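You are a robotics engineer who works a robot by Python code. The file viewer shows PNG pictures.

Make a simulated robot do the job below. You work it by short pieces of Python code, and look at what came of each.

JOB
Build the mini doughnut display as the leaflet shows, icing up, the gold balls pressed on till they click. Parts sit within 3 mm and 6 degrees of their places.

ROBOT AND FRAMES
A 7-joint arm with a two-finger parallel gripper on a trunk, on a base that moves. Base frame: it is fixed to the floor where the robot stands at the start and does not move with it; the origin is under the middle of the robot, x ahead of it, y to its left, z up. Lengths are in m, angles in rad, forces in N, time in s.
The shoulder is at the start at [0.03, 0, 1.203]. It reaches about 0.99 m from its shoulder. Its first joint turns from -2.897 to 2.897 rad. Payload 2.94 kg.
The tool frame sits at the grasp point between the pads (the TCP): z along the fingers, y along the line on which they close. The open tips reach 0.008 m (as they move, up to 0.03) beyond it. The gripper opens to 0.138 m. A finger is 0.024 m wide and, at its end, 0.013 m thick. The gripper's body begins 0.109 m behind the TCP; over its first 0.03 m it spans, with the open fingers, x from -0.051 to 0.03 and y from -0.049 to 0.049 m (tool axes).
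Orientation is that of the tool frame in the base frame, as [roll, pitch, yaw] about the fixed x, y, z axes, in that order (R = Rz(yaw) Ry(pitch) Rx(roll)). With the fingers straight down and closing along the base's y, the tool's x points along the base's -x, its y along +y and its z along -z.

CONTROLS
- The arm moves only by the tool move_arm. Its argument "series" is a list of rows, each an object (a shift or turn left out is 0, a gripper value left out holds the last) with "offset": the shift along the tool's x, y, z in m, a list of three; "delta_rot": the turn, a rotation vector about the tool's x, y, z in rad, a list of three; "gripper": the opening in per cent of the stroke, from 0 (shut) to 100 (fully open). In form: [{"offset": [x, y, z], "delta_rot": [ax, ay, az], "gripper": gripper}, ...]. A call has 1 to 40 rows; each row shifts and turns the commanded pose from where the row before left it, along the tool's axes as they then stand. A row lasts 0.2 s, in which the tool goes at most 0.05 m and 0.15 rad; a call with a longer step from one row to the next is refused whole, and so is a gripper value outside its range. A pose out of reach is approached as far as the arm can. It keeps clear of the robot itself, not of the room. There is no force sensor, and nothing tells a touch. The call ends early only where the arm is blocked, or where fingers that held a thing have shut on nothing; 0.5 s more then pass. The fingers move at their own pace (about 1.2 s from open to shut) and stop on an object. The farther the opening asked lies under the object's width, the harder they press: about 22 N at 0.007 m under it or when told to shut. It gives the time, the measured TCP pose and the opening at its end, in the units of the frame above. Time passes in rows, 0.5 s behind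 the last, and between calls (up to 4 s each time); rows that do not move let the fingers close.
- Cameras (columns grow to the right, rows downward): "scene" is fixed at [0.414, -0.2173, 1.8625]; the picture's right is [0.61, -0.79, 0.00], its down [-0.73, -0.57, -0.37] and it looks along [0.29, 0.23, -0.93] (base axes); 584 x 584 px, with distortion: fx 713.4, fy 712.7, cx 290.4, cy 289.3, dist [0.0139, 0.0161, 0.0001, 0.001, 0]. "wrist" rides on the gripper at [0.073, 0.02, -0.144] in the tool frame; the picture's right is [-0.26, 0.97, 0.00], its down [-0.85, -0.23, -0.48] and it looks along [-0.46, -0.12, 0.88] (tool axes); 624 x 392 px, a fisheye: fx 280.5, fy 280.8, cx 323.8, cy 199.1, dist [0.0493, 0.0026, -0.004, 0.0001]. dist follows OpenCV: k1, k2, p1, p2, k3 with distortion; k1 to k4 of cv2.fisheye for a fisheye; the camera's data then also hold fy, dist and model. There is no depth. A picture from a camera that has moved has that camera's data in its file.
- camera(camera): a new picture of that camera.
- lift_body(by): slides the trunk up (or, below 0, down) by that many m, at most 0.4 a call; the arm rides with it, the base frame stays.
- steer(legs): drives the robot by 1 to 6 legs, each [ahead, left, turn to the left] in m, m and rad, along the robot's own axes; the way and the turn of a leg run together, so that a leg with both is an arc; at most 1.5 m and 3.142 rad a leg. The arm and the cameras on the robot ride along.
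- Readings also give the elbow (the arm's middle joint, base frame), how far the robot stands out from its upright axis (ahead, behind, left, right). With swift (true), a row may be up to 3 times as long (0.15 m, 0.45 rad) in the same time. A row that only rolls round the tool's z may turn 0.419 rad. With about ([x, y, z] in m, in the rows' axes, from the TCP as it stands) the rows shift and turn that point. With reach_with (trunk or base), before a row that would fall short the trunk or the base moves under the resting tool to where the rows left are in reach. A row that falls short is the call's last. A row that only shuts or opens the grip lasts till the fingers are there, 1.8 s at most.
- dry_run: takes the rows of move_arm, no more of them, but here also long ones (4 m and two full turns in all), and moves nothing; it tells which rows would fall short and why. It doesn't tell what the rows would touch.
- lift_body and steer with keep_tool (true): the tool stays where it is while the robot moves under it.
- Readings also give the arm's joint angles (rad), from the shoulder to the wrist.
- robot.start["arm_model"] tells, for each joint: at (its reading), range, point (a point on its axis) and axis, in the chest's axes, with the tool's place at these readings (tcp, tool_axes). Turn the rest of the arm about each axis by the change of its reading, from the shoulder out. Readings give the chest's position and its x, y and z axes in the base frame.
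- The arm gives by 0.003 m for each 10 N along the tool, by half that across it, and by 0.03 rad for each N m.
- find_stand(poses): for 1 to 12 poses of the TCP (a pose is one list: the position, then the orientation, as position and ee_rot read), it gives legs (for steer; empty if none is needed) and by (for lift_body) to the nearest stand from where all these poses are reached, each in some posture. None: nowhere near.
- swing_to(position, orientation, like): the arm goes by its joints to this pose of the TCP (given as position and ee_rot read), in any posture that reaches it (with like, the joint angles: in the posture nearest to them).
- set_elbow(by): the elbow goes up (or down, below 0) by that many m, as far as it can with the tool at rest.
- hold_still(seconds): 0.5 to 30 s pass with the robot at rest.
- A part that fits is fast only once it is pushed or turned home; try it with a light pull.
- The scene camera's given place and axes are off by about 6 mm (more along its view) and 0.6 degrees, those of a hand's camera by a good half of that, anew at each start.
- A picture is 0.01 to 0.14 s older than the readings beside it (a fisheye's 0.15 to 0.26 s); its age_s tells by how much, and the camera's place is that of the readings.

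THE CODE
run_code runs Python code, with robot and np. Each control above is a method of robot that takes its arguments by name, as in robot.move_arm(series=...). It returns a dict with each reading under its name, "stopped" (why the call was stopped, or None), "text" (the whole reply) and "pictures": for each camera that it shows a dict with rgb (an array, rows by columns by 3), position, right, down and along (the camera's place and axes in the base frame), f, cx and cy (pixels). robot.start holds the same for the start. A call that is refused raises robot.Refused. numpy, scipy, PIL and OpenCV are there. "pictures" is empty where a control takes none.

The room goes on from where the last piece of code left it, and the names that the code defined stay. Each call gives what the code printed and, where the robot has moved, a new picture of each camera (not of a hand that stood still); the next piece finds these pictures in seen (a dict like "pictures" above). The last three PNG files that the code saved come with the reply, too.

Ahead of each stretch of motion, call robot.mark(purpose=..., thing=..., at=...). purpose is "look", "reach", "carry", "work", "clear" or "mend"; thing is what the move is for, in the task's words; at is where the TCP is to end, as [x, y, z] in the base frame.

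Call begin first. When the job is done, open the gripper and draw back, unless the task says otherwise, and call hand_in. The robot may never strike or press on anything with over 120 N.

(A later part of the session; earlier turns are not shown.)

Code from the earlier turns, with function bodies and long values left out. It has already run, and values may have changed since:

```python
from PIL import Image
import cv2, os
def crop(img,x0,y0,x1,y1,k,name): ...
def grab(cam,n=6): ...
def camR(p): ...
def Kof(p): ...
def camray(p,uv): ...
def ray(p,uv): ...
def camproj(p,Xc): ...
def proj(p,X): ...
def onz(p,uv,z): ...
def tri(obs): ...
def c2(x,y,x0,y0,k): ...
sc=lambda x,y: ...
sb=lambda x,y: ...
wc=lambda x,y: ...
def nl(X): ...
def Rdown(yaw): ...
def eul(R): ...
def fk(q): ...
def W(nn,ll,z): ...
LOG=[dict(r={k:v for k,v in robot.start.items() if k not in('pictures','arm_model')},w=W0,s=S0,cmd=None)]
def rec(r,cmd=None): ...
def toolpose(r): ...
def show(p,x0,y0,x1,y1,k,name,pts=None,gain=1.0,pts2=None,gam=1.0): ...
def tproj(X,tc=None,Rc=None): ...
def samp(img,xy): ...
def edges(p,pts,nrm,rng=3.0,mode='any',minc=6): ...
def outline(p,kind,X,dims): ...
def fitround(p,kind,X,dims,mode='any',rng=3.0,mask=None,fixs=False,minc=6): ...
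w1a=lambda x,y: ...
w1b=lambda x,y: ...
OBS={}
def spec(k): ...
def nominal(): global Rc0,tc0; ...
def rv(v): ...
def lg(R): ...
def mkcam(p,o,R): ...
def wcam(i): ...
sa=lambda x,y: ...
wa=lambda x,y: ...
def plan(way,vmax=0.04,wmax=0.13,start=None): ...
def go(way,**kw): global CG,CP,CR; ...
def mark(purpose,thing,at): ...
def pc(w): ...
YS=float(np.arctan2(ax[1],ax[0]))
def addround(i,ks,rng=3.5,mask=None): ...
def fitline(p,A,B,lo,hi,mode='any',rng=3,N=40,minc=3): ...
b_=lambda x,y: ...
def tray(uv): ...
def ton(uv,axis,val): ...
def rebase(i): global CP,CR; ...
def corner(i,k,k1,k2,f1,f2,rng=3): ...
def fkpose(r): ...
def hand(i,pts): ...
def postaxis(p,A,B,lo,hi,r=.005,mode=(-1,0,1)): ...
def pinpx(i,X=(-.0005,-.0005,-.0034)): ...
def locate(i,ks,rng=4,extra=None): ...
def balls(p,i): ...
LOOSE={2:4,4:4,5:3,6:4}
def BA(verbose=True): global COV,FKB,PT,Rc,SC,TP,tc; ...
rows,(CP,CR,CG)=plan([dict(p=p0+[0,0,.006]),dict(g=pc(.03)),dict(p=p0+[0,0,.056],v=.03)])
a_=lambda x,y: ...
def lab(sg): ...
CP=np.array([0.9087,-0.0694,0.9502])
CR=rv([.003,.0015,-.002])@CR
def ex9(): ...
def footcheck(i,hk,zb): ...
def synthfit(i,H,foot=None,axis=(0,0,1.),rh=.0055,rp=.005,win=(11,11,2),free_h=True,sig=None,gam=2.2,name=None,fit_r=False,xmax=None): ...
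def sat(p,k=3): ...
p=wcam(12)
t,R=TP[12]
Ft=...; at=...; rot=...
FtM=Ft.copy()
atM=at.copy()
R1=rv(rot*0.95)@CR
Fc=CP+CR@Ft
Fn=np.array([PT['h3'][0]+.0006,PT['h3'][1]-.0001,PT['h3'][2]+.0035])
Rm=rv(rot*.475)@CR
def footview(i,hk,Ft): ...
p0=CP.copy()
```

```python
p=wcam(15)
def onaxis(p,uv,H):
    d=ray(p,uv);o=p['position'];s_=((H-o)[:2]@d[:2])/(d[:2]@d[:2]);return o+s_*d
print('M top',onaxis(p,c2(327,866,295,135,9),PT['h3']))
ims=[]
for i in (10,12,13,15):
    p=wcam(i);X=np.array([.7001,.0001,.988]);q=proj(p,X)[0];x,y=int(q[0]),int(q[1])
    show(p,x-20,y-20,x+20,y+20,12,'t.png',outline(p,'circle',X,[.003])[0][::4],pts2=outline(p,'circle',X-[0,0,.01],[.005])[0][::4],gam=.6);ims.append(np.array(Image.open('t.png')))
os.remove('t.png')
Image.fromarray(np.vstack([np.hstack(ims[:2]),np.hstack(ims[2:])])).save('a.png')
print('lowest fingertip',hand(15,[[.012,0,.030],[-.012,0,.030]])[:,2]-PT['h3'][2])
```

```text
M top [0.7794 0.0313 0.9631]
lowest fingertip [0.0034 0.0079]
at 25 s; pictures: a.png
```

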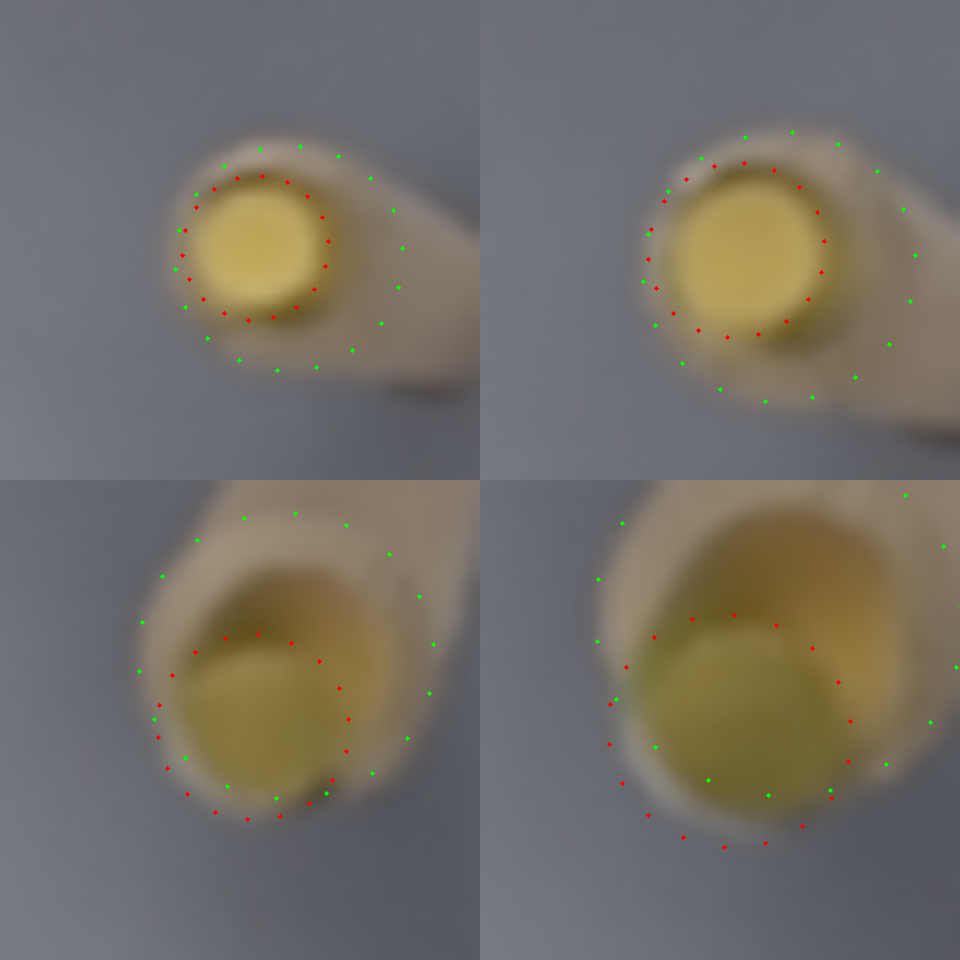

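```python
def go0(way,**kw):
    global CP,CR,CG
    rows,st=plan(way,**kw); r=robot.move_arm(series=rows); CP,CR,CG=st
    print('rows',len(rows),'stopped',r['stopped'],'t',r['time'],'err mm',((np.array(r['position'])-CP)*1e3).round(1),'width',r['gripper_width']); return r
p0=CP.copy()
r=go0([dict(p=p0+[0,0,-.003])])
mark('clear','medium post',[*PT['h3'][:2],1.006])
r=go0([dict(p=p0+[0,0,.001]),dict(g=pc(.03)),dict(p=[*PT['h3'][:2],1.006],yaw=YS,v=.033)])
S_=PT['pinS']*.7+PT['cupS']*.3; g=np.array([S_[0],S_[1],PT['pinS'][2]])
mark('reach','short post',g)
CR=rv([.001,0,.005])@CR; CP=CP+[-.0008,0,0]
e=go([dict(p=g+[-.02,.009,.072],yaw=YS,v=.045),dict(p=g+[0,0,.042]),dict(p=g+[0,0,.008],v=.02),dict(p=g),dict()])
def exc(i,cups=('cupL','cupM')):
    def f_():
        corner(i,'c_FL','c_FR','c_NL',.5,.15);corner(i,'c_FR','c_FL','c_NR',.9,.15)
        for k in cups:
            f=fitround(wcam(i),'circle',PT[k],[.0053],'dark',rng=3.5)
            if f is not None and f['n']>50: OBS[(i,k)]=(f['uv'],.2)
    return f_
i=len(LOG)-1;locate(i,['h3','white','ballC'],extra=exc(i))
t,R=TP[i];print(R.T@(PT['pinS']-t));q=pinpx(i,R.T@(PT['pinS']-t));print(q,ton(q[0],2,(R.T@(PT['pinS']-t))[2]))
```

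```text
rows 1 stopped None t 25.6 err mm [-1.4 -0.4  2.2] width 0.0097
rows 4 stopped None t 27.4 err mm [-2.1 -1.3  2. ] width 0.0296
LOG 16
time: 29.3
position: [0.885, -0.019, 0.9283]
ee_rot: [-3.141, -0.002, -2.763]
gripper_width: 0.0296
joint angles: [0.265, 0.96, 0.138, 1.262, -0.14, 0.93, -0.091]
elbow: [0.5966, -0.0998, 1.3784]
joints allow a turn about the tool's z of: [3.665, -3.316]
trunk travel left (down, up): [-0.423, 0.031]
robot x, y, heading: [0.2583, -0.1555, 0.39]
stands out: [0.684, 0.283, 0.283, 0.283]
chest position: [0.2563, -0.1555, 1.2024]
chest axes: [[0.9245, 0.3811, 0.0], [-0.3811, 0.9245, 0.0], [-0.0001, 0.0, 1.0]]
rows 8 stopped None cmd [ 0.8857 -0.0178  0.9281] err mm [-0.7 -1.2  0.2] cam-err mm [ 0.2  0.9 -1.2] rot err mrad [-1.3  1.6 -2.4]
16 h3 [-0.8  1.8  0. ] 6.03 38 0.1
16 white [-0.7  0.8  0. ] 29.2 67 0.16
16 ballC [0.  1.7 0. ] 11.75 72 0.12
16 c_FL [ 2.6 -0.1] 0.05 0.07
16 c_FR [0.1 0. ] 0.1 0.86
located 16 [ 0.8854 -0.0191  0.926 ] vs cmd mm [-0.2 -1.3 -2.2] mrad [-1.1  1.6 -0.8] vs reading [ 0.4 -0.1 -2.3] fk-cmd [-1.6 -0.2 -0.9] cost 22.3
[-0.0007  0.0011 -0.0022]
(array([329.2031, 196.9227]), np.float64(0.002369396435448638), 72) [-0.0006  0.0013 -0.0022]
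at 29 s; pictures: scene, wrist
```

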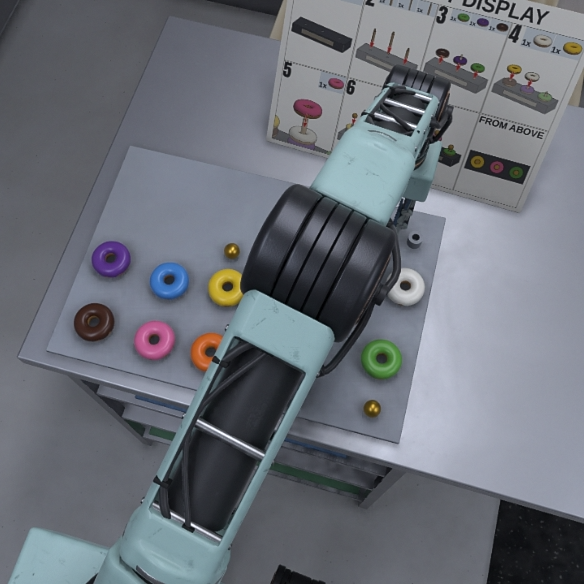

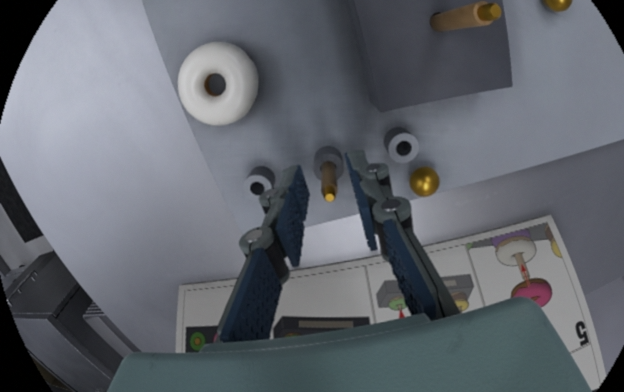

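```python
OBS.pop((16,'h3'));OBS.pop((16,'c_FR'))
locate(16,['white','ballC'])
p=wcam(16);t,R=TP[16];print(R.T@(PT['pinS']-t),R.T@(PT['cupS']-t))
q=proj(p,PT['cupL'])[0];x,y=int(q[0]),int(q[1])
show(p,x-22,y-24,x+22,y+20,16,'a.png',outline(p,'circle',PT['cupL'],[.0055])[0][::4],pts2=outline(p,'circle',PT['cupL']-[0,0,.018],[.0055])[0][::4],gam=.5)
show(p,300,135,360,210,12,'b.png',outline(p,'circle',PT['cupS'],[.0055])[0][::4],pts2=outline(p,'circle',PT['pinS']-[0,0,.010],[.005])[0][::4],gam=.6)
show(p,420,0,520,45,12,'c.png',outline(p,'circle',np.array([*PT['h3'][:2],.965]),[.0026])[0][::4],pts2=outline(p,'circle',PT['h3'],[.0055])[0][::4],gam=.6)
```

```text
16 white [-0.2  0.3  0. ] 28.97 67 0.16
16 ballC [-0.1  0.   0. ] 11.66 72 0.12
located 16 [ 0.8854 -0.019   0.9261] vs cmd mm [-0.2 -1.2 -2. ] mrad [-1.2  1.8 -1.4] vs reading [ 0.4 -0.  -2.2] fk-cmd [-1.6 -0.2 -0.9] cost 10.8
[-0.0007  0.0011 -0.002 ] [-0.0007  0.001   0.0417]
at 29 s; pictures: a.png, b.png, c.png
```

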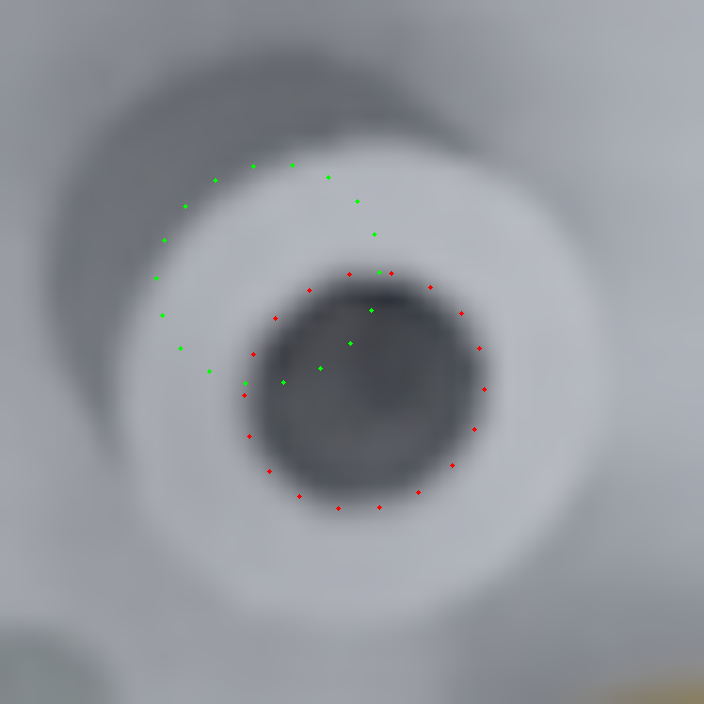

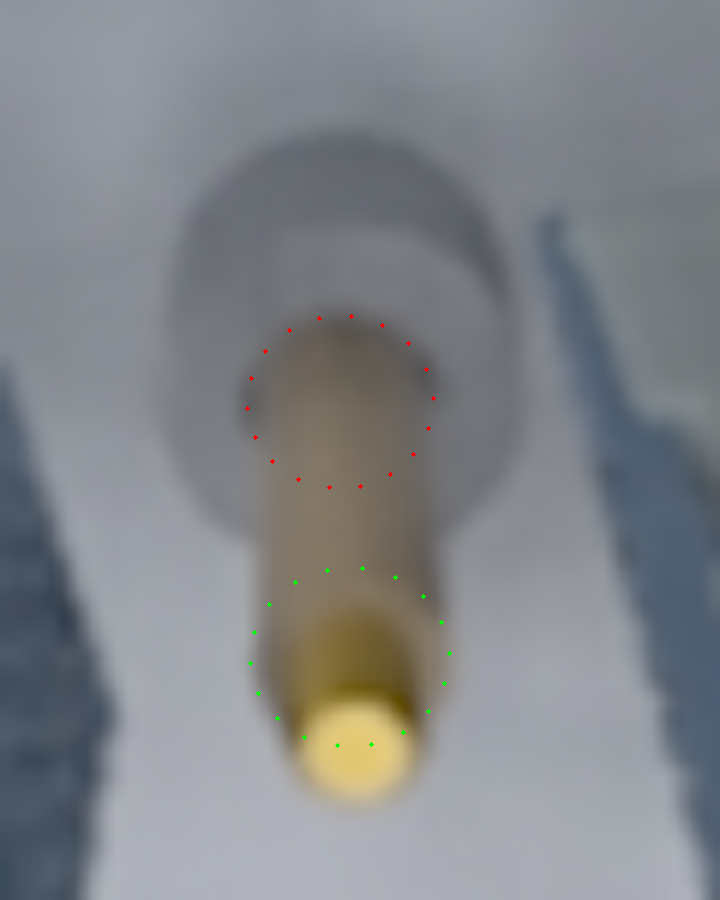

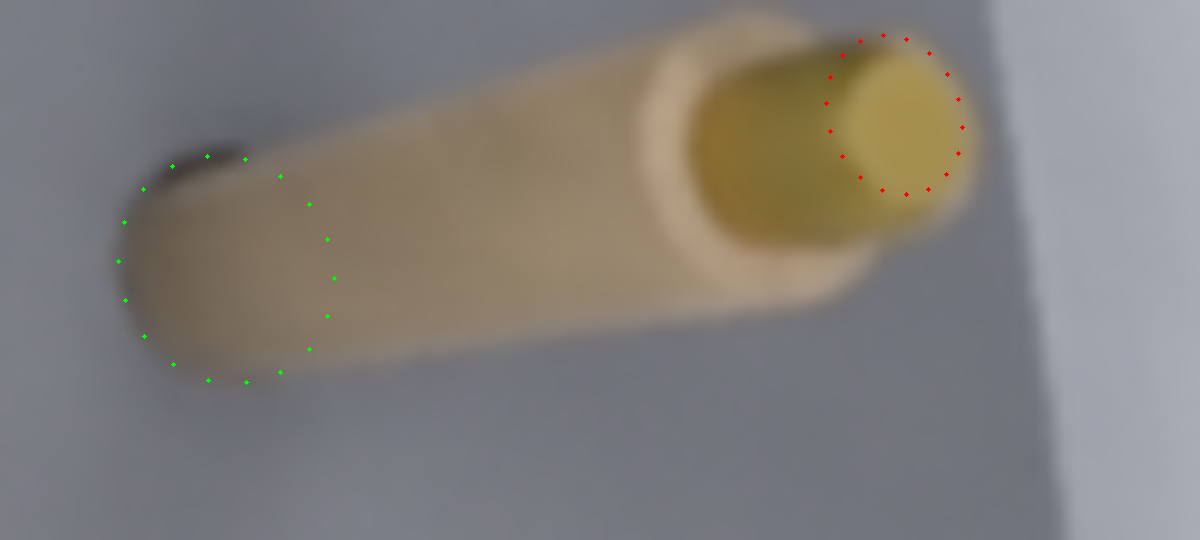

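```python
CP=TP[16][0].copy()+[0,0,.0003]
g=np.array([.8855,-.0178,.9266])
mark('reach','short post',g)
e=go([dict(p=g,g=pc(.018)),dict(g=0)])
def exc2():
    corner(17,'c_FL','c_FR','c_NL',.5,.15)
    f=fitround(wcam(17),'circle',PT['cupL'],[.0053],'dark',rng=3.5);OBS[(17,'cupL')]=(f['uv'],.2)
    f=fitround(wcam(17),'circle',PT['cupM'],[.0053],'dark',rng=3.5);OBS[(17,'cupM')]=(f['uv'],.2)
locate(17,['white','ballC'],extra=exc2)
t,R=TP[17]; pinT=R.T@(PT['pinS']-t); cupT=R.T@(PT['cupS']-t); q=pinpx(17,pinT); pinT=ton(q[0],2,pinT[2]); print(pinT,cupT,q)
zb=t[2]-0.8686;print(zb)
if abs(e['r']['gripper_width']-.01)<.002:
    h=PT['h1'];mark('carry','short post',[h[0],h[1],h[2]+zb-0.0215]);p0=CP.copy()
    e=go([dict(p=p0+[0,0,.024],v=.012),dict(p=p0+[-.004,-.001,.05]),dict(p=W(.775,-.356,.992)),dict(p=W(.64,-.337,.995),v=.046),dict(p=W(.578,-.295,.992)),dict(p=[h[0],h[1],h[2]+zb+.018]),dict(p=[h[0],h[1],h[2]+zb+.004],v=.007),dict(n=2)])
    locate(18,['ballA','ballB','white','green','yellow','orange','pink','blue'])
    FtS=np.array([(pinT[0]+cupT[0])/2,-.0005,zb]);footview(18,'h1',FtS);print(pinpx(18,pinT))
```

```text
LOG 17
time: 30.1
position: [0.8851, -0.0174, 0.9277]
ee_rot: [-3.141, -0.002, -2.763]
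gripper_width: 0.01
joint angles: [0.262, 0.958, 0.138, 1.258, -0.14, 0.934, -0.089]
elbow: [0.5972, -0.1022, 1.3817]
joints allow a turn about the tool's z of: [3.665, -3.316]
trunk travel left (down, up): [-0.423, 0.031]
robot x, y, heading: [0.2583, -0.1555, 0.39]
stands out: [0.685, 0.283, 0.283, 0.283]
chest position: [0.2581, -0.1562, 1.2017]
chest axes: [[0.9245, 0.3811, 0.0], [-0.3811, 0.9245, 0.0], [0.0, 0.0, 1.0]]
rows 2 stopped None cmd [ 0.8855 -0.0178  0.9266] err mm [-0.4  0.4  1.1] cam-err mm [0.1 1.2 1.9] rot err mrad [-1.3  1.6 -2.4]
17 white [-0.1  0.3  0. ] 29.1 68 0.2
17 ballC [0.3 0.7 0. ] 11.71 70 0.12
17 c_FL [1.1 0.5] 0.05 0.07
located 17 [ 0.8856 -0.0175  0.9276] vs cmd mm [0.1 0.3 1. ] mrad [-0.2  0.4 -1.5] vs reading [ 0.5 -0.1 -0.1] fk-cmd [1.3 0.9 2.4] cost 6.9
[-0.0006 -0.0006 -0.0005] [ 0.0002 -0.0004  0.0432] (array([326.0424, 196.3284]), np.float64(0.002483400531702094), 67)
0.059041052200630606
LOG 18
time: 33.0
position: [0.6199, -0.0303, 0.9686]
ee_rot: [-3.141, -0.002, -2.763]
gripper_width: 0.01
joint angles: [0.234, 0.351, 0.187, 2.286, -0.129, 0.515, 0.065]
elbow: [0.438, -0.1138, 1.5296]
joints allow a turn about the tool's z of: [4.014, -4.014]
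trunk travel left (down, up): [-0.423, 0.031]
robot x, y, heading: [0.2583, -0.1555, 0.39]
stands out: [0.435, 0.283, 0.283, 0.283]
chest position: [0.2581, -0.1562, 1.2021]
chest axes: [[0.9245, 0.3811, 0.0], [-0.3811, 0.9245, 0.0], [0.0, 0.0, 1.0]]
rows 14 stopped None cmd [ 0.6212 -0.0318  0.9696] err mm [-1.3  1.5 -1. ] cam-err mm [-0.5  2.2 -0.4] rot err mrad [-1.3  1.6 -2.4]
18 ballA [ 0.1 -0.3  0. ] 11.68 67 0.08
18 ballB [ 0.1 -0.5  0. ] 11.55 57 0.09
18 white [-0.6 -2.   0. ] 27.51 16 0.2
18 green [ 0.  -0.4  0. ] 28.47 61 0.11
18 yellow [-0.1 -0.7  0. ] 28.53 56 0.18
18 orange [ 0.1 -0.4  0. ] 28.49 72 0.1
18 pink [ 0.5 -0.6  0. ] 28.8 62 0.17
18 blue [ 0.1 -0.8  0. ] 28.44 65 0.11
located 18 [ 0.6204 -0.0302  0.9691] vs cmd mm [-0.8  1.6 -0.5] mrad [ 0.   1.3 -1.8] vs reading [0.5 0.1 0.5] fk-cmd [ 0.1  0.9 -0.6] cost 3.5
foot-hole by hand pose [-0.48  1.17  3.47]
(array([326.3177, 196.506 ]), np.float64(0.0025992094167989616), 72)
at 33 s; pictures: scene, wrist, a.png, b.png
```

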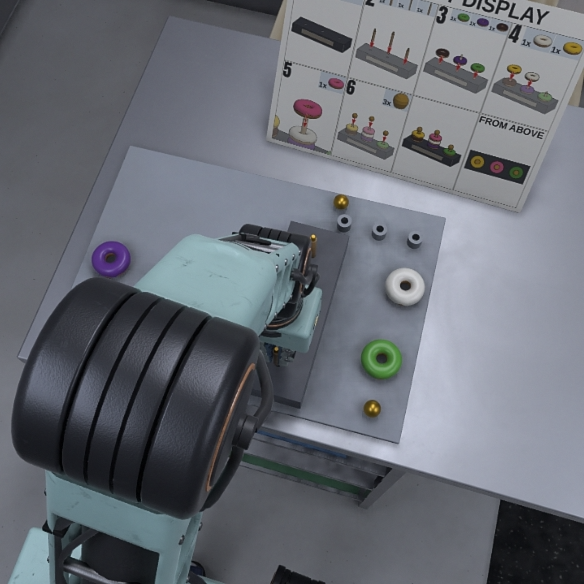

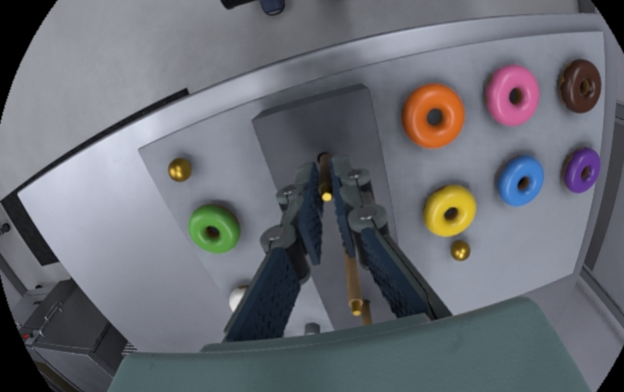

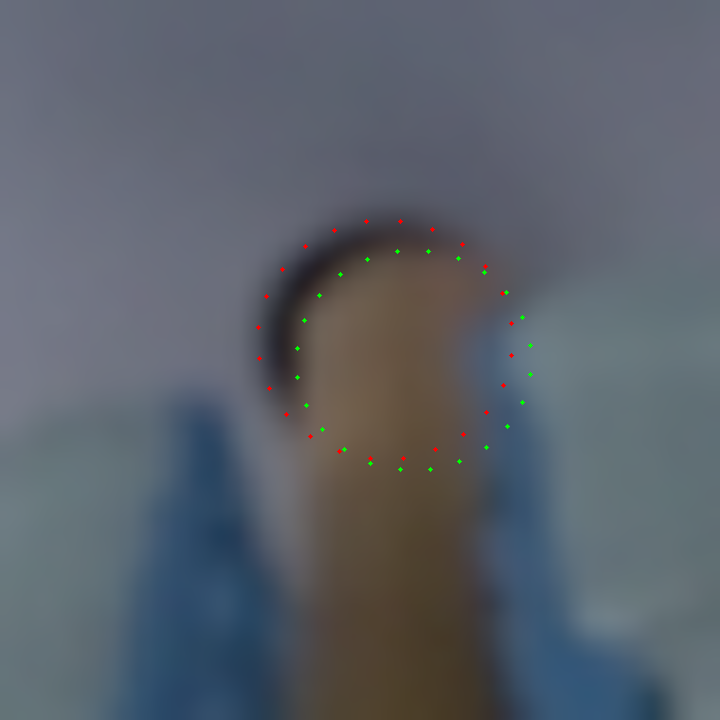

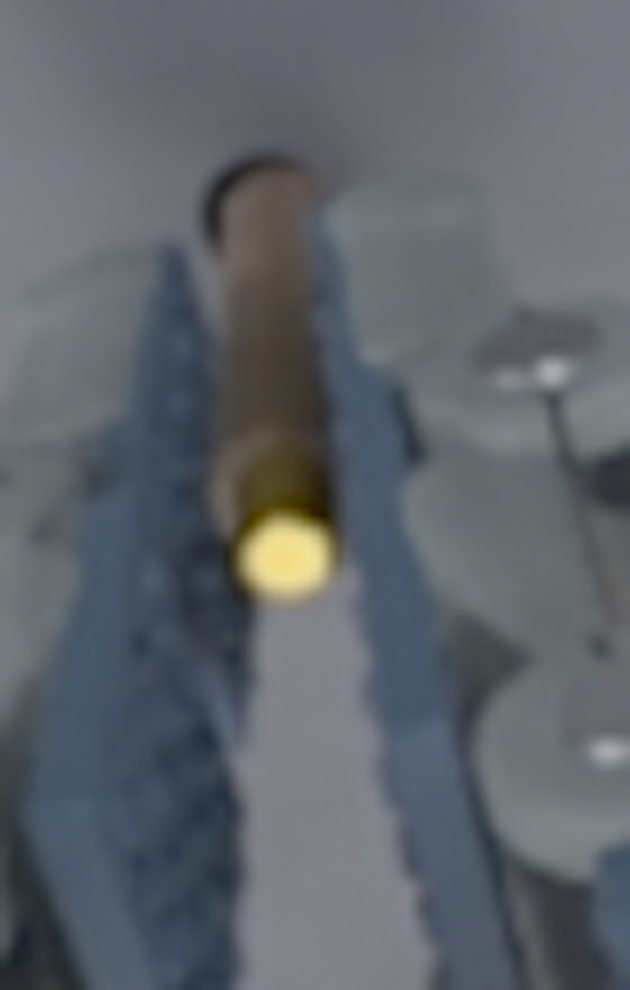

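```python
p0=CP.copy()
mark('work','short post',p0+[.0006,-.001,-.025])
e=go([dict(p=p0+[.0006,-.00105,-.001]),dict(p=p0+[.0006,-.00105,-.0062],v=.0018),dict()])
KS=['ballA','ballB','green','yellow','orange','pink','blue']
locate(19,KS);footview(19,'h1',FtS);print(pinpx(19,pinT))
```

```text
LOG 19
time: 34.1
position: [0.6216, -0.0306, 0.9625]
ee_rot: [-3.141, -0.002, -2.763]
gripper_width: 0.01
joint angles: [0.229, 0.365, 0.18, 2.29, -0.136, 0.496, 0.07]
elbow: [0.4414, -0.1143, 1.5252]
joints allow a turn about the tool's z of: [4.014, -4.014]
trunk travel left (down, up): [-0.423, 0.031]
robot x, y, heading: [0.2583, -0.1555, 0.39]
stands out: [0.435, 0.283, 0.283, 0.283]
chest position: [0.2582, -0.1561, 1.2021]
chest axes: [[0.9245, 0.3811, -0.0002], [-0.3811, 0.9245, 0.0], [0.0002, 0.0001, 1.0]]
rows 5 stopped None cmd [ 0.6218 -0.0328  0.9634] err mm [-0.2  2.2 -0.9] cam-err mm [-0.3  1.   0.5] rot err mrad [-1.3  1.6 -2.4]
19 ballA [-0.5  1.2  0. ] 11.56 69 0.08
19 ballB [-1.5 -2.9  0. ] 11.42 57 0.12
19 green [-1.4  0.7  0. ] 28.05 60 0.08
19 yellow [-1.  -2.4  0. ] 28.29 58 0.2
19 orange [ 0.4 -1.4  0. ] 28.18 72 0.11
19 pink [ 1.1 -2.3  0. ] 28.57 61 0.17
19 blue [-0.2 -3.1  0. ] 28.12 64 0.1
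located 19 [ 0.6207 -0.0312  0.9655] vs cmd mm [-1.   1.6  2.1] mrad [-0.2  0.7 -1.7] vs reading [-0.9 -0.6  3. ] fk-cmd [-0.5  1.2 -0.3] cost 13.7
foot-hole by hand pose [-0.09  0.14 -0.08]
(array([326.357 , 196.4754]), np.float64(0.0025992887563192893), 72)
at 34 s; pictures: scene, wrist, a.png, b.png
```

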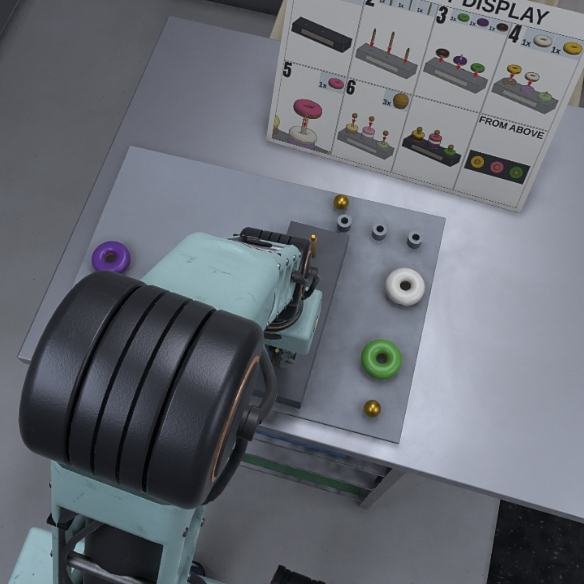

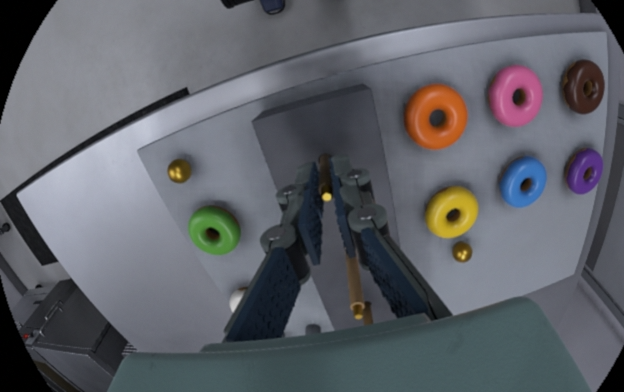

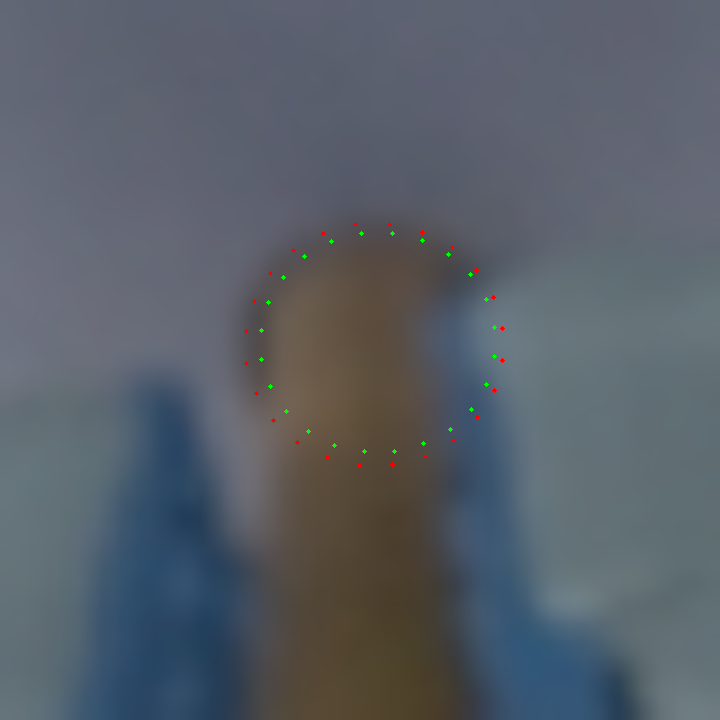

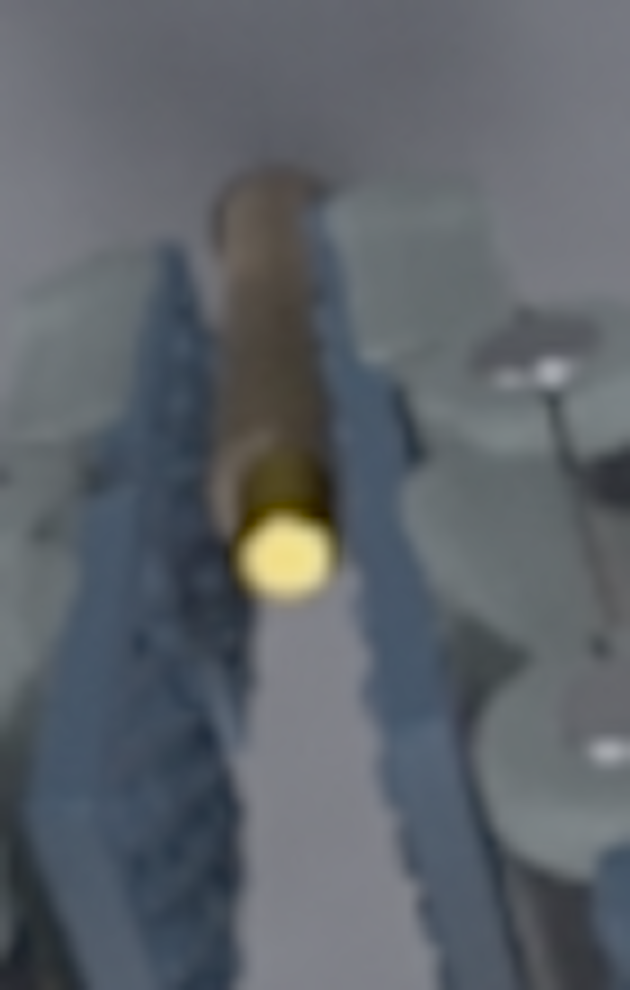

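```python
LOOSE[19]=4
p0=CP.copy()
e=go([dict(p=p0+[0,0,-.016],v=.006),dict(p=p0+[0,0,-.023],v=.004),dict(n=2)])
locate(20,KS);footview(20,'h1',FtS);q=pinpx(20,pinT);print(q,onaxis(wcam(20),q[0],PT['h1']))
```

```text
LOG 20
time: 35.6
position: [0.6218, -0.0315, 0.9445]
ee_rot: [3.141, -0.002, -2.763]
gripper_width: 0.01
joint angles: [0.218, 0.421, 0.164, 2.288, -0.152, 0.443, 0.08]
elbow: [0.4602, -0.1065, 1.5175]
joints allow a turn about the tool's z of: [4.189, -4.014]
trunk travel left (down, up): [-0.423, 0.031]
robot x, y, heading: [0.2583, -0.1555, 0.39]
stands out: [0.436, 0.283, 0.283, 0.283]
chest position: [0.2559, -0.1562, 1.2026]
chest axes: [[0.9245, 0.3812, 0.0007], [-0.3812, 0.9245, -0.0002], [-0.0007, -0.0001, 1.0]]
rows 7 stopped None cmd [ 0.6218 -0.0328  0.9404] err mm [0.  1.3 4.1] cam-err mm [0.7 1.6 4.4] rot err mrad [-0.2  2.1 -2.4]
20 ballA [ 0.6 -1.1  0. ] 11.8 67 0.12
20 ballB [ 1.1 -0.2  0. ] 11.65 54 0.14
20 green [ 0.8 -1.2  0. ] 28.57 61 0.07
20 yellow [ 0.5 -0.5  0. ] 28.84 57 0.22
20 orange [ 0.5 -0.1  0. ] 28.72 71 0.14
20 pink [0.8 0.4 0. ] 28.95 58 0.14
20 blue [0.9 0.1 0. ] 28.6 63 0.11
located 20 [ 0.6213 -0.0312  0.9438] vs cmd mm [-0.5  1.6  3.4] mrad [ 1.3  1.2 -0.5] vs reading [-0.5  0.3 -0.7] fk-cmd [-0.8  0.9  4. ] cost 6.9
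foot-hole by hand pose [  0.46   0.2  -21.76]
(array([326.1971, 196.4135]), np.float64(0.0026148307298733448), 72) [ 0.6211 -0.0316  0.9462]
at 36 s; pictures: scene, wrist, a.png, b.png
```

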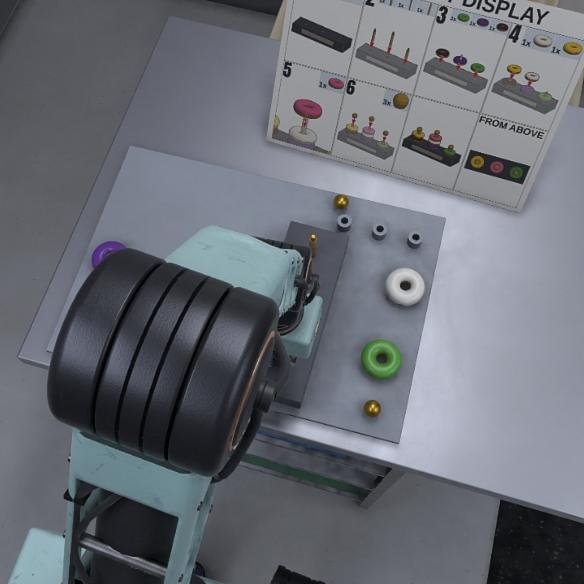

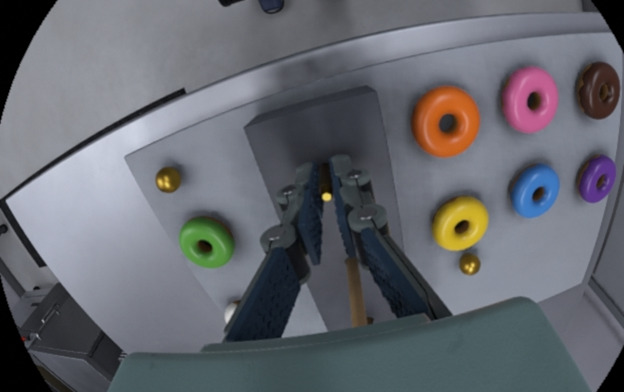

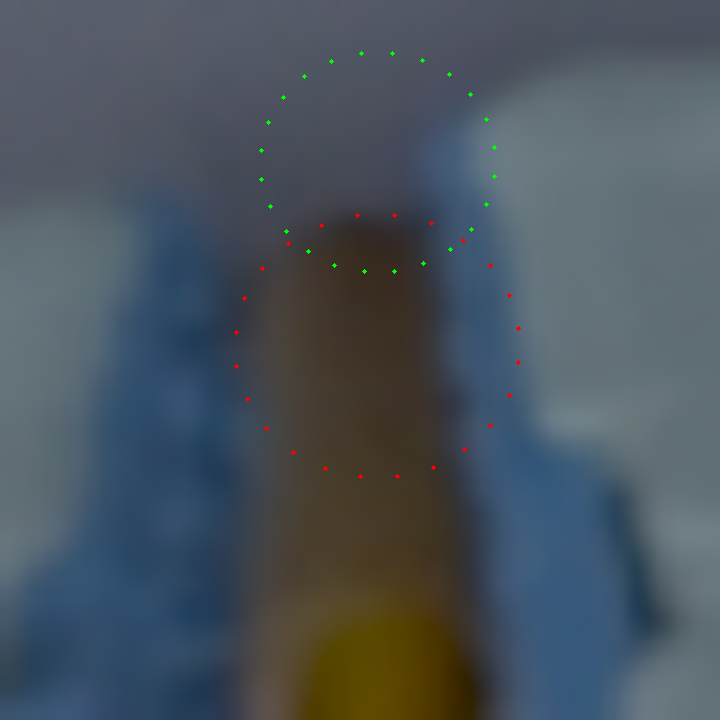

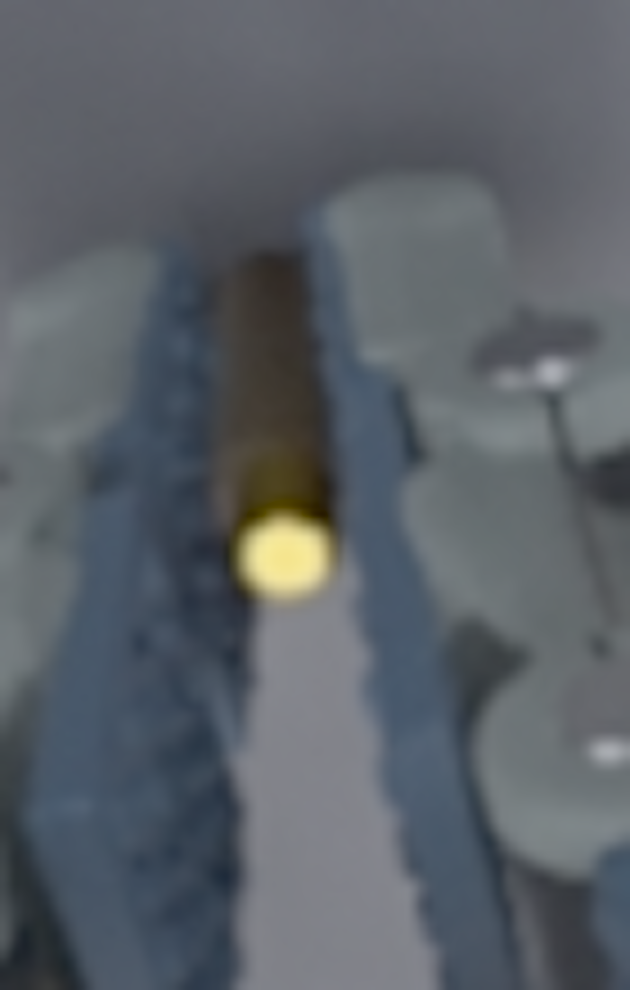

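```python
TOP={'h1':.9445,'h2':.9868,'h3':.9655}
p0=CP.copy()
mark('clear','short post',[*PT['h1'][:2],.988])
r=go0([dict(p=p0+[0,0,.004]),dict(g=pc(.026)),dict(p=[*p0[:2],.988],g=pc(.076),v=.025)])
CP=CP+[-.0003,.0004,0]
g=np.array([*PT['green'][:2],.8985])
mark('reach','green doughnut',g)
e=go([dict(p=g+[-.015,.016,.088],v=.045),dict(p=g+[0,0,.055]),dict(p=g+[0,0,.008],v=.025),dict(p=g),dict(n=2)])
i=len(LOG)-1;locate(i,['ballA','green','white'])
p=wcam(i);t,R=TP[i];print(R.T@(PT['green']-t))
show(p,230,100,440,240,5,'a.png',outline(p,'torus',PT['green'],[.029,.0105,.0095])[0],pts2=tproj([[sx*.012,sy*.038,.025] for sx in(-1,1) for sy in(-1,1)],tc,Rc),gam=.7)
```

```text
rows 4 stopped None t 37.1 err mm [0.3 1.1 0.6] width 0.0767
LOG 21
time: 38.9
position: [0.7213, -0.1389, 0.9007]
ee_rot: [-3.139, -0.004, -2.763]
gripper_width: 0.0762
joint angles: [0.461, 0.658, 0.099, 2.011, -0.136, 0.48, -0.251]
elbow: [0.5315, -0.1555, 1.4675]
joints allow a turn about the tool's z of: [4.363, -3.491]
trunk travel left (down, up): [-0.423, 0.031]
robot x, y, heading: [0.2583, -0.1555, 0.39]
stands out: [0.488, 0.283, 0.283, 0.283]
chest position: [0.2583, -0.1557, 1.2024]
chest axes: [[0.9245, 0.3811, 0.0], [-0.3811, 0.9245, 0.0], [0.0, 0.0, 1.0]]
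rows 9 stopped None cmd [ 0.7216 -0.138   0.8985] err mm [-0.3 -0.9  2.2] cam-err mm [ 0.8 -0.   1.8] rot err mrad [-3.9  2.8 -2.4]
21 ballA [0.4 0.3 0. ] 11.72 72 0.12
green none
21 white [1.1 0.  0. ] 29.21 50 0.22
located 21 [ 0.7215 -0.139   0.9002] vs cmd mm [-0.1 -1.1  1.7] mrad [-3.1  1.6 -0.7] vs reading [ 0.2 -0.1 -0.5] fk-cmd [ 0.8 -1.   1.4] cost 4.6
[-0.0006  0.001   0.0207]
at 39 s; pictures: scene, wrist, a.png
```

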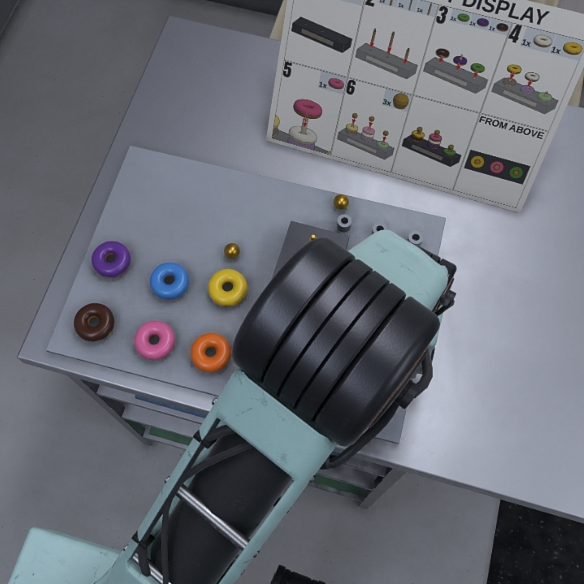

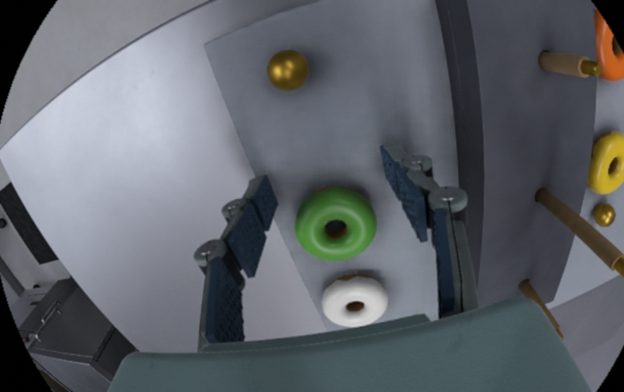

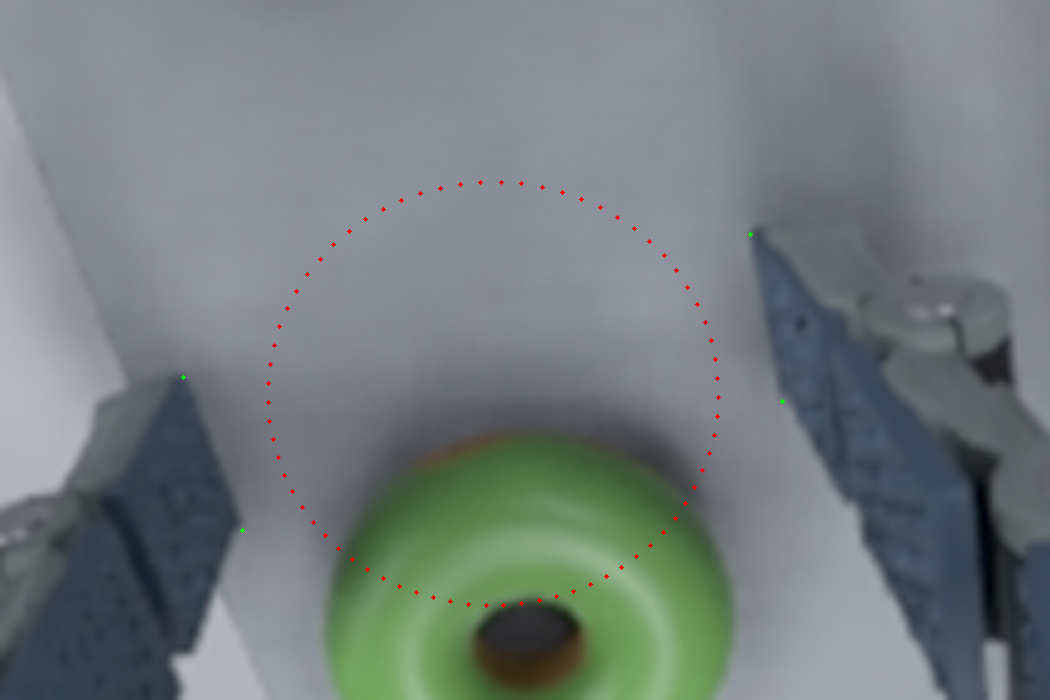

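```python
p=wcam(21);t,R=TP[21]
kind,z,dims,mode=spec('green');f=fitround(p,kind,onz(p,(335.5,223),PT['green'][2]),dims,mode,rng=5)
print(f['X'],(f['X']-PT['green'])*1e3,f['r'],f['n'],f['mad'],'in tool',R.T@(f['X']-t),nl(f['X']))
pts=np.vstack([outline(p,*[(spec(k)[0]),PT[k],spec(k)[2]])[0][::2] for k in('white','ballA','ballB','yellow','orange','h1','h2','h3')]+[proj(p,[*PT[k][:2],TOP[k]]) for k in TOP])
show(p,200,0,624,392,3,'a.png',pts,pts2=f['E'],gam=.7)
p20=wcam(20);show(p20,120,140,280,330,5,'b.png',outline(p20,'torus',PT['green'],dims)[0],pts2=outline(p20,'torus',f['X'],dims)[0],gam=.7)
Gnew=f['X']
```

```text
[ 0.7558 -0.1287  0.8794] [34.2323  9.2683  0.    ] 0.0289600572534148 55 0.13791255090409443 in tool [-0.0358 -0.0031  0.0207] [ 0.6471 -0.4113  0.8794]
at 39 s; pictures: a.png, b.png
```

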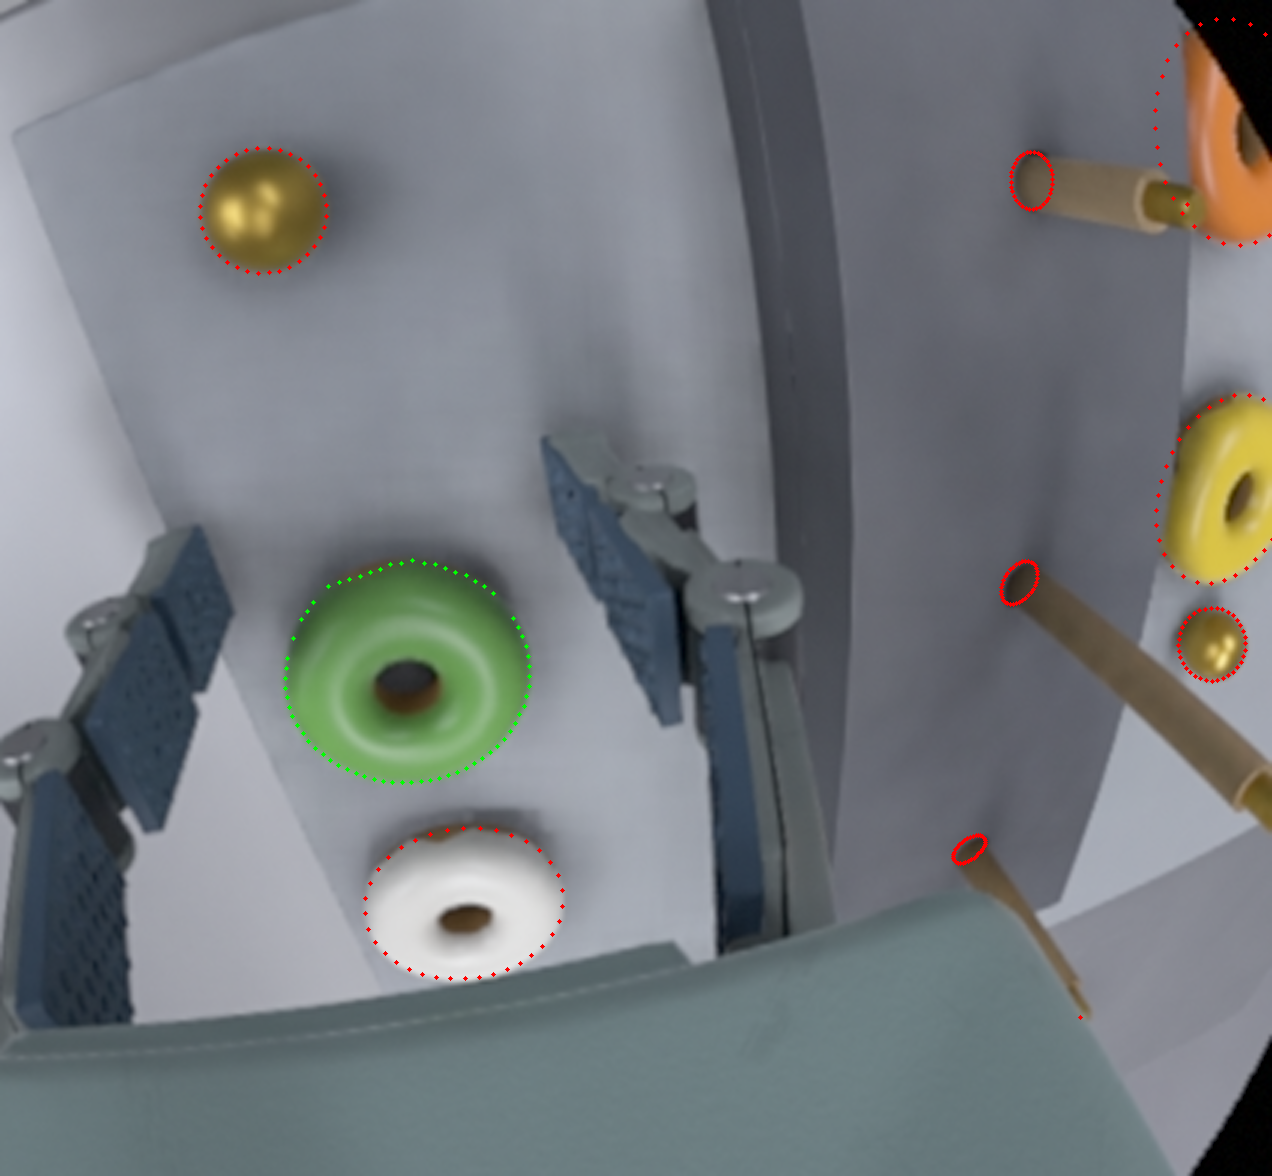

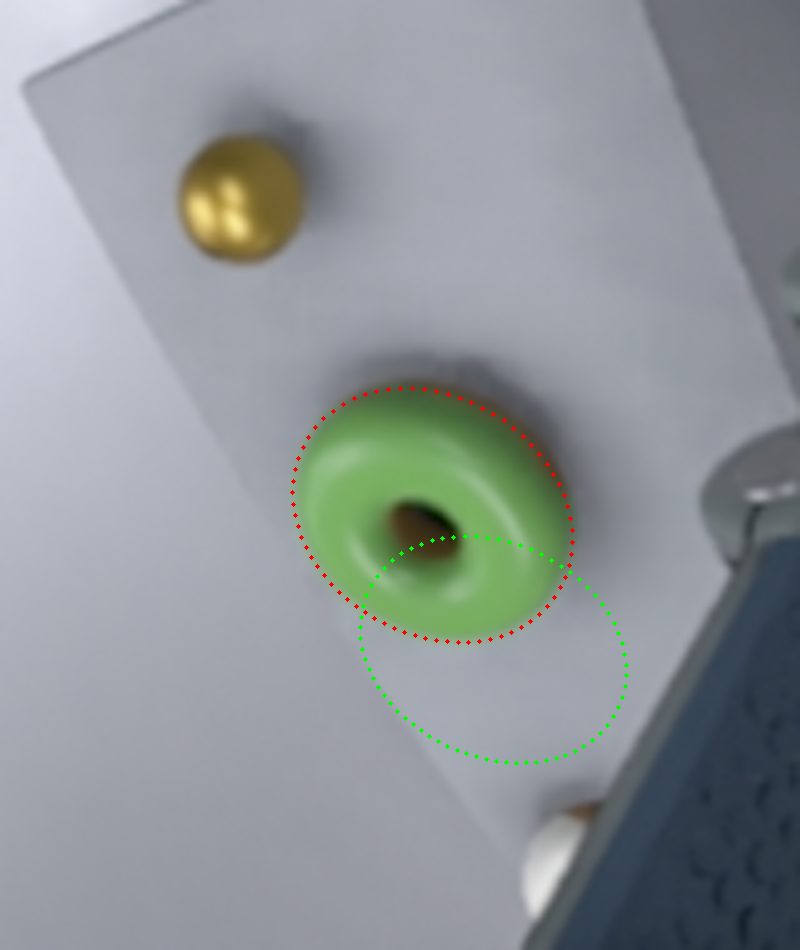

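```python
GOLD=PT['green'].copy(); PT['green']=Gnew.copy()
for key in [k for k in OBS if k[1]=='green']: OBS.pop(key)
CP=CP+[0,-.0005,.0012];CR=rv([-.002,.001,0])@CR
g=np.array([Gnew[0]-.0004,Gnew[1]-.0002,.8987])
mark('mend','green doughnut',g)
e=go([dict(p=g,yaw=YS,v=.018),dict(n=2)])
def dough(i,k,X=None,rng=4,name='a.png'):
    p=wcam(i);t,R=TP[i];kind,z,dims,mode=spec(k)
    f=fitround(p,kind,PT[k] if X is None else X,dims,mode,rng=rng,minc=3)
    if f is None: print(k,'NOT FOUND');return None
    T=R.T@(f['X']-t);print(k,f['X'],'in tool mm',(T*1e3).round(1),'r',round(f['r']*1e3,1),f['n'])
    show(p,240,100,420,240,5,name,f['E'],gam=.7);return T if f['n']>25 else None
i=len(LOG)-1;locate(i,['ballA','white']);T=dough(i,'green')
```

```text
LOG 22
time: 39.8
position: [0.755, -0.1286, 0.9002]
ee_rot: [-3.139, -0.004, -2.763]
gripper_width: 0.0762
joint angles: [0.438, 0.712, 0.101, 1.887, -0.131, 0.552, -0.239]
elbow: [0.5445, -0.1528, 1.4548]
joints allow a turn about the tool's z of: [4.189, -3.491]
trunk travel left (down, up): [-0.423, 0.031]
robot x, y, heading: [0.2583, -0.1555, 0.39]
stands out: [0.522, 0.283, 0.283, 0.283]
chest position: [0.2583, -0.1557, 1.2024]
chest axes: [[0.9245, 0.3811, 0.0], [-0.3811, 0.9245, 0.0], [0.0, 0.0, 1.0]]
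rows 4 stopped None cmd [ 0.7554 -0.1289  0.8987] err mm [-0.4  0.3  1.5] cam-err mm [-0.1  1.1  2.8] rot err mrad [-3.9  2.8 -2.4]
22 ballA [1.2 1.4 0. ] 11.69 46 0.12
22 white [1.4 1.  0. ] 29.17 55 0.18
located 22 [ 0.754  -0.1297  0.9008] vs cmd mm [-1.4 -0.8  2.1] mrad [-2.7  2.1 -0.5] vs reading [-1.  -1.1  0.6] fk-cmd [0.4 0.1 1.6] cost 13.0
green NOT FOUND
at 40 s; pictures: scene, wrist
```

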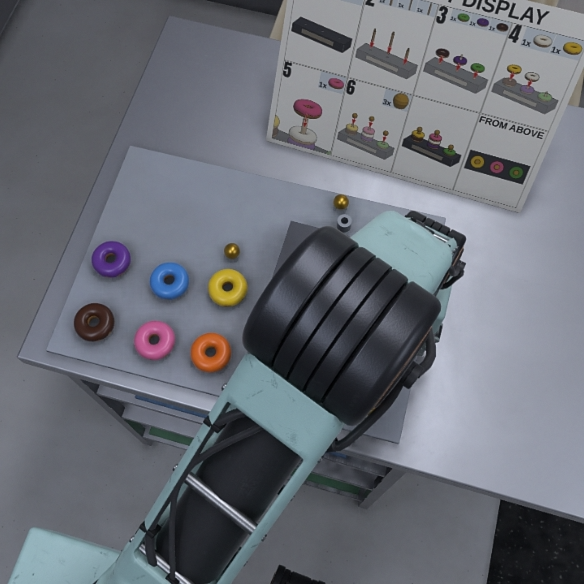

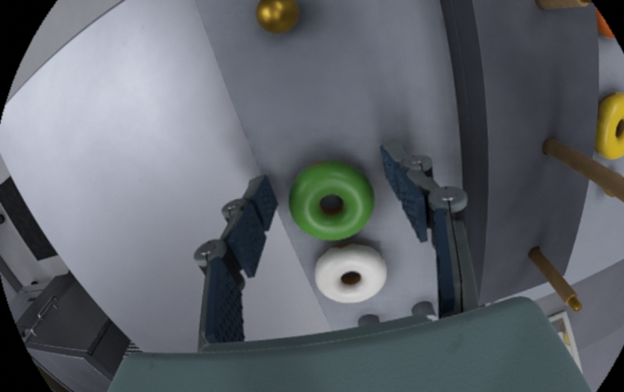

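```python
OBS.pop((22,'white'),None);TP.pop(22)
locate(22,['ballA','yellow'])
p=wcam(22)
T=dough(22,'green',onz(p,(331.5,200),.8794),rng=5);Gnew=hand(22,T)[0]
dough(22,'white',name='b.png');print(PT['white'],np.linalg.norm(Gnew-PT['white']),Gnew-GOLD)
pts=np.vstack([outline(p,*[(spec(k)[0]),PT[k],spec(k)[2]])[0][::2] for k in('white','ballA','yellow','h1','h2','h3')]+[proj(p,[*PT[k][:2],TOP[k]]) for k in TOP])
show(p,200,0,624,392,3,'b.png',pts,gam=.7)
```

```text
22 ballA [1.2 1.4 0. ] 11.69 46 0.12
22 yellow [1.9 0.8 0. ] 28.61 18 0.23
located 22 [ 0.7541 -0.1297  0.901 ] vs cmd mm [-1.3 -0.8  2.3] mrad [-2.6  2.1 -0.5] vs reading [-0.9 -1.1  0.8] fk-cmd [0.4 0.1 1.6] cost 12.8
green [ 0.7706 -0.1245  0.8794] in tool mm [-17.4  -1.3  21.6] r 28.8 60
white [ 0.8343 -0.1006  0.8794] in tool mm [-85.3  -2.8  21.3] r 29.3 56
[ 0.8337 -0.1008  0.8794] 0.06734693903495619 [ 0.049   0.0135 -0.    ]
at 40 s; pictures: a.png, b.png
```

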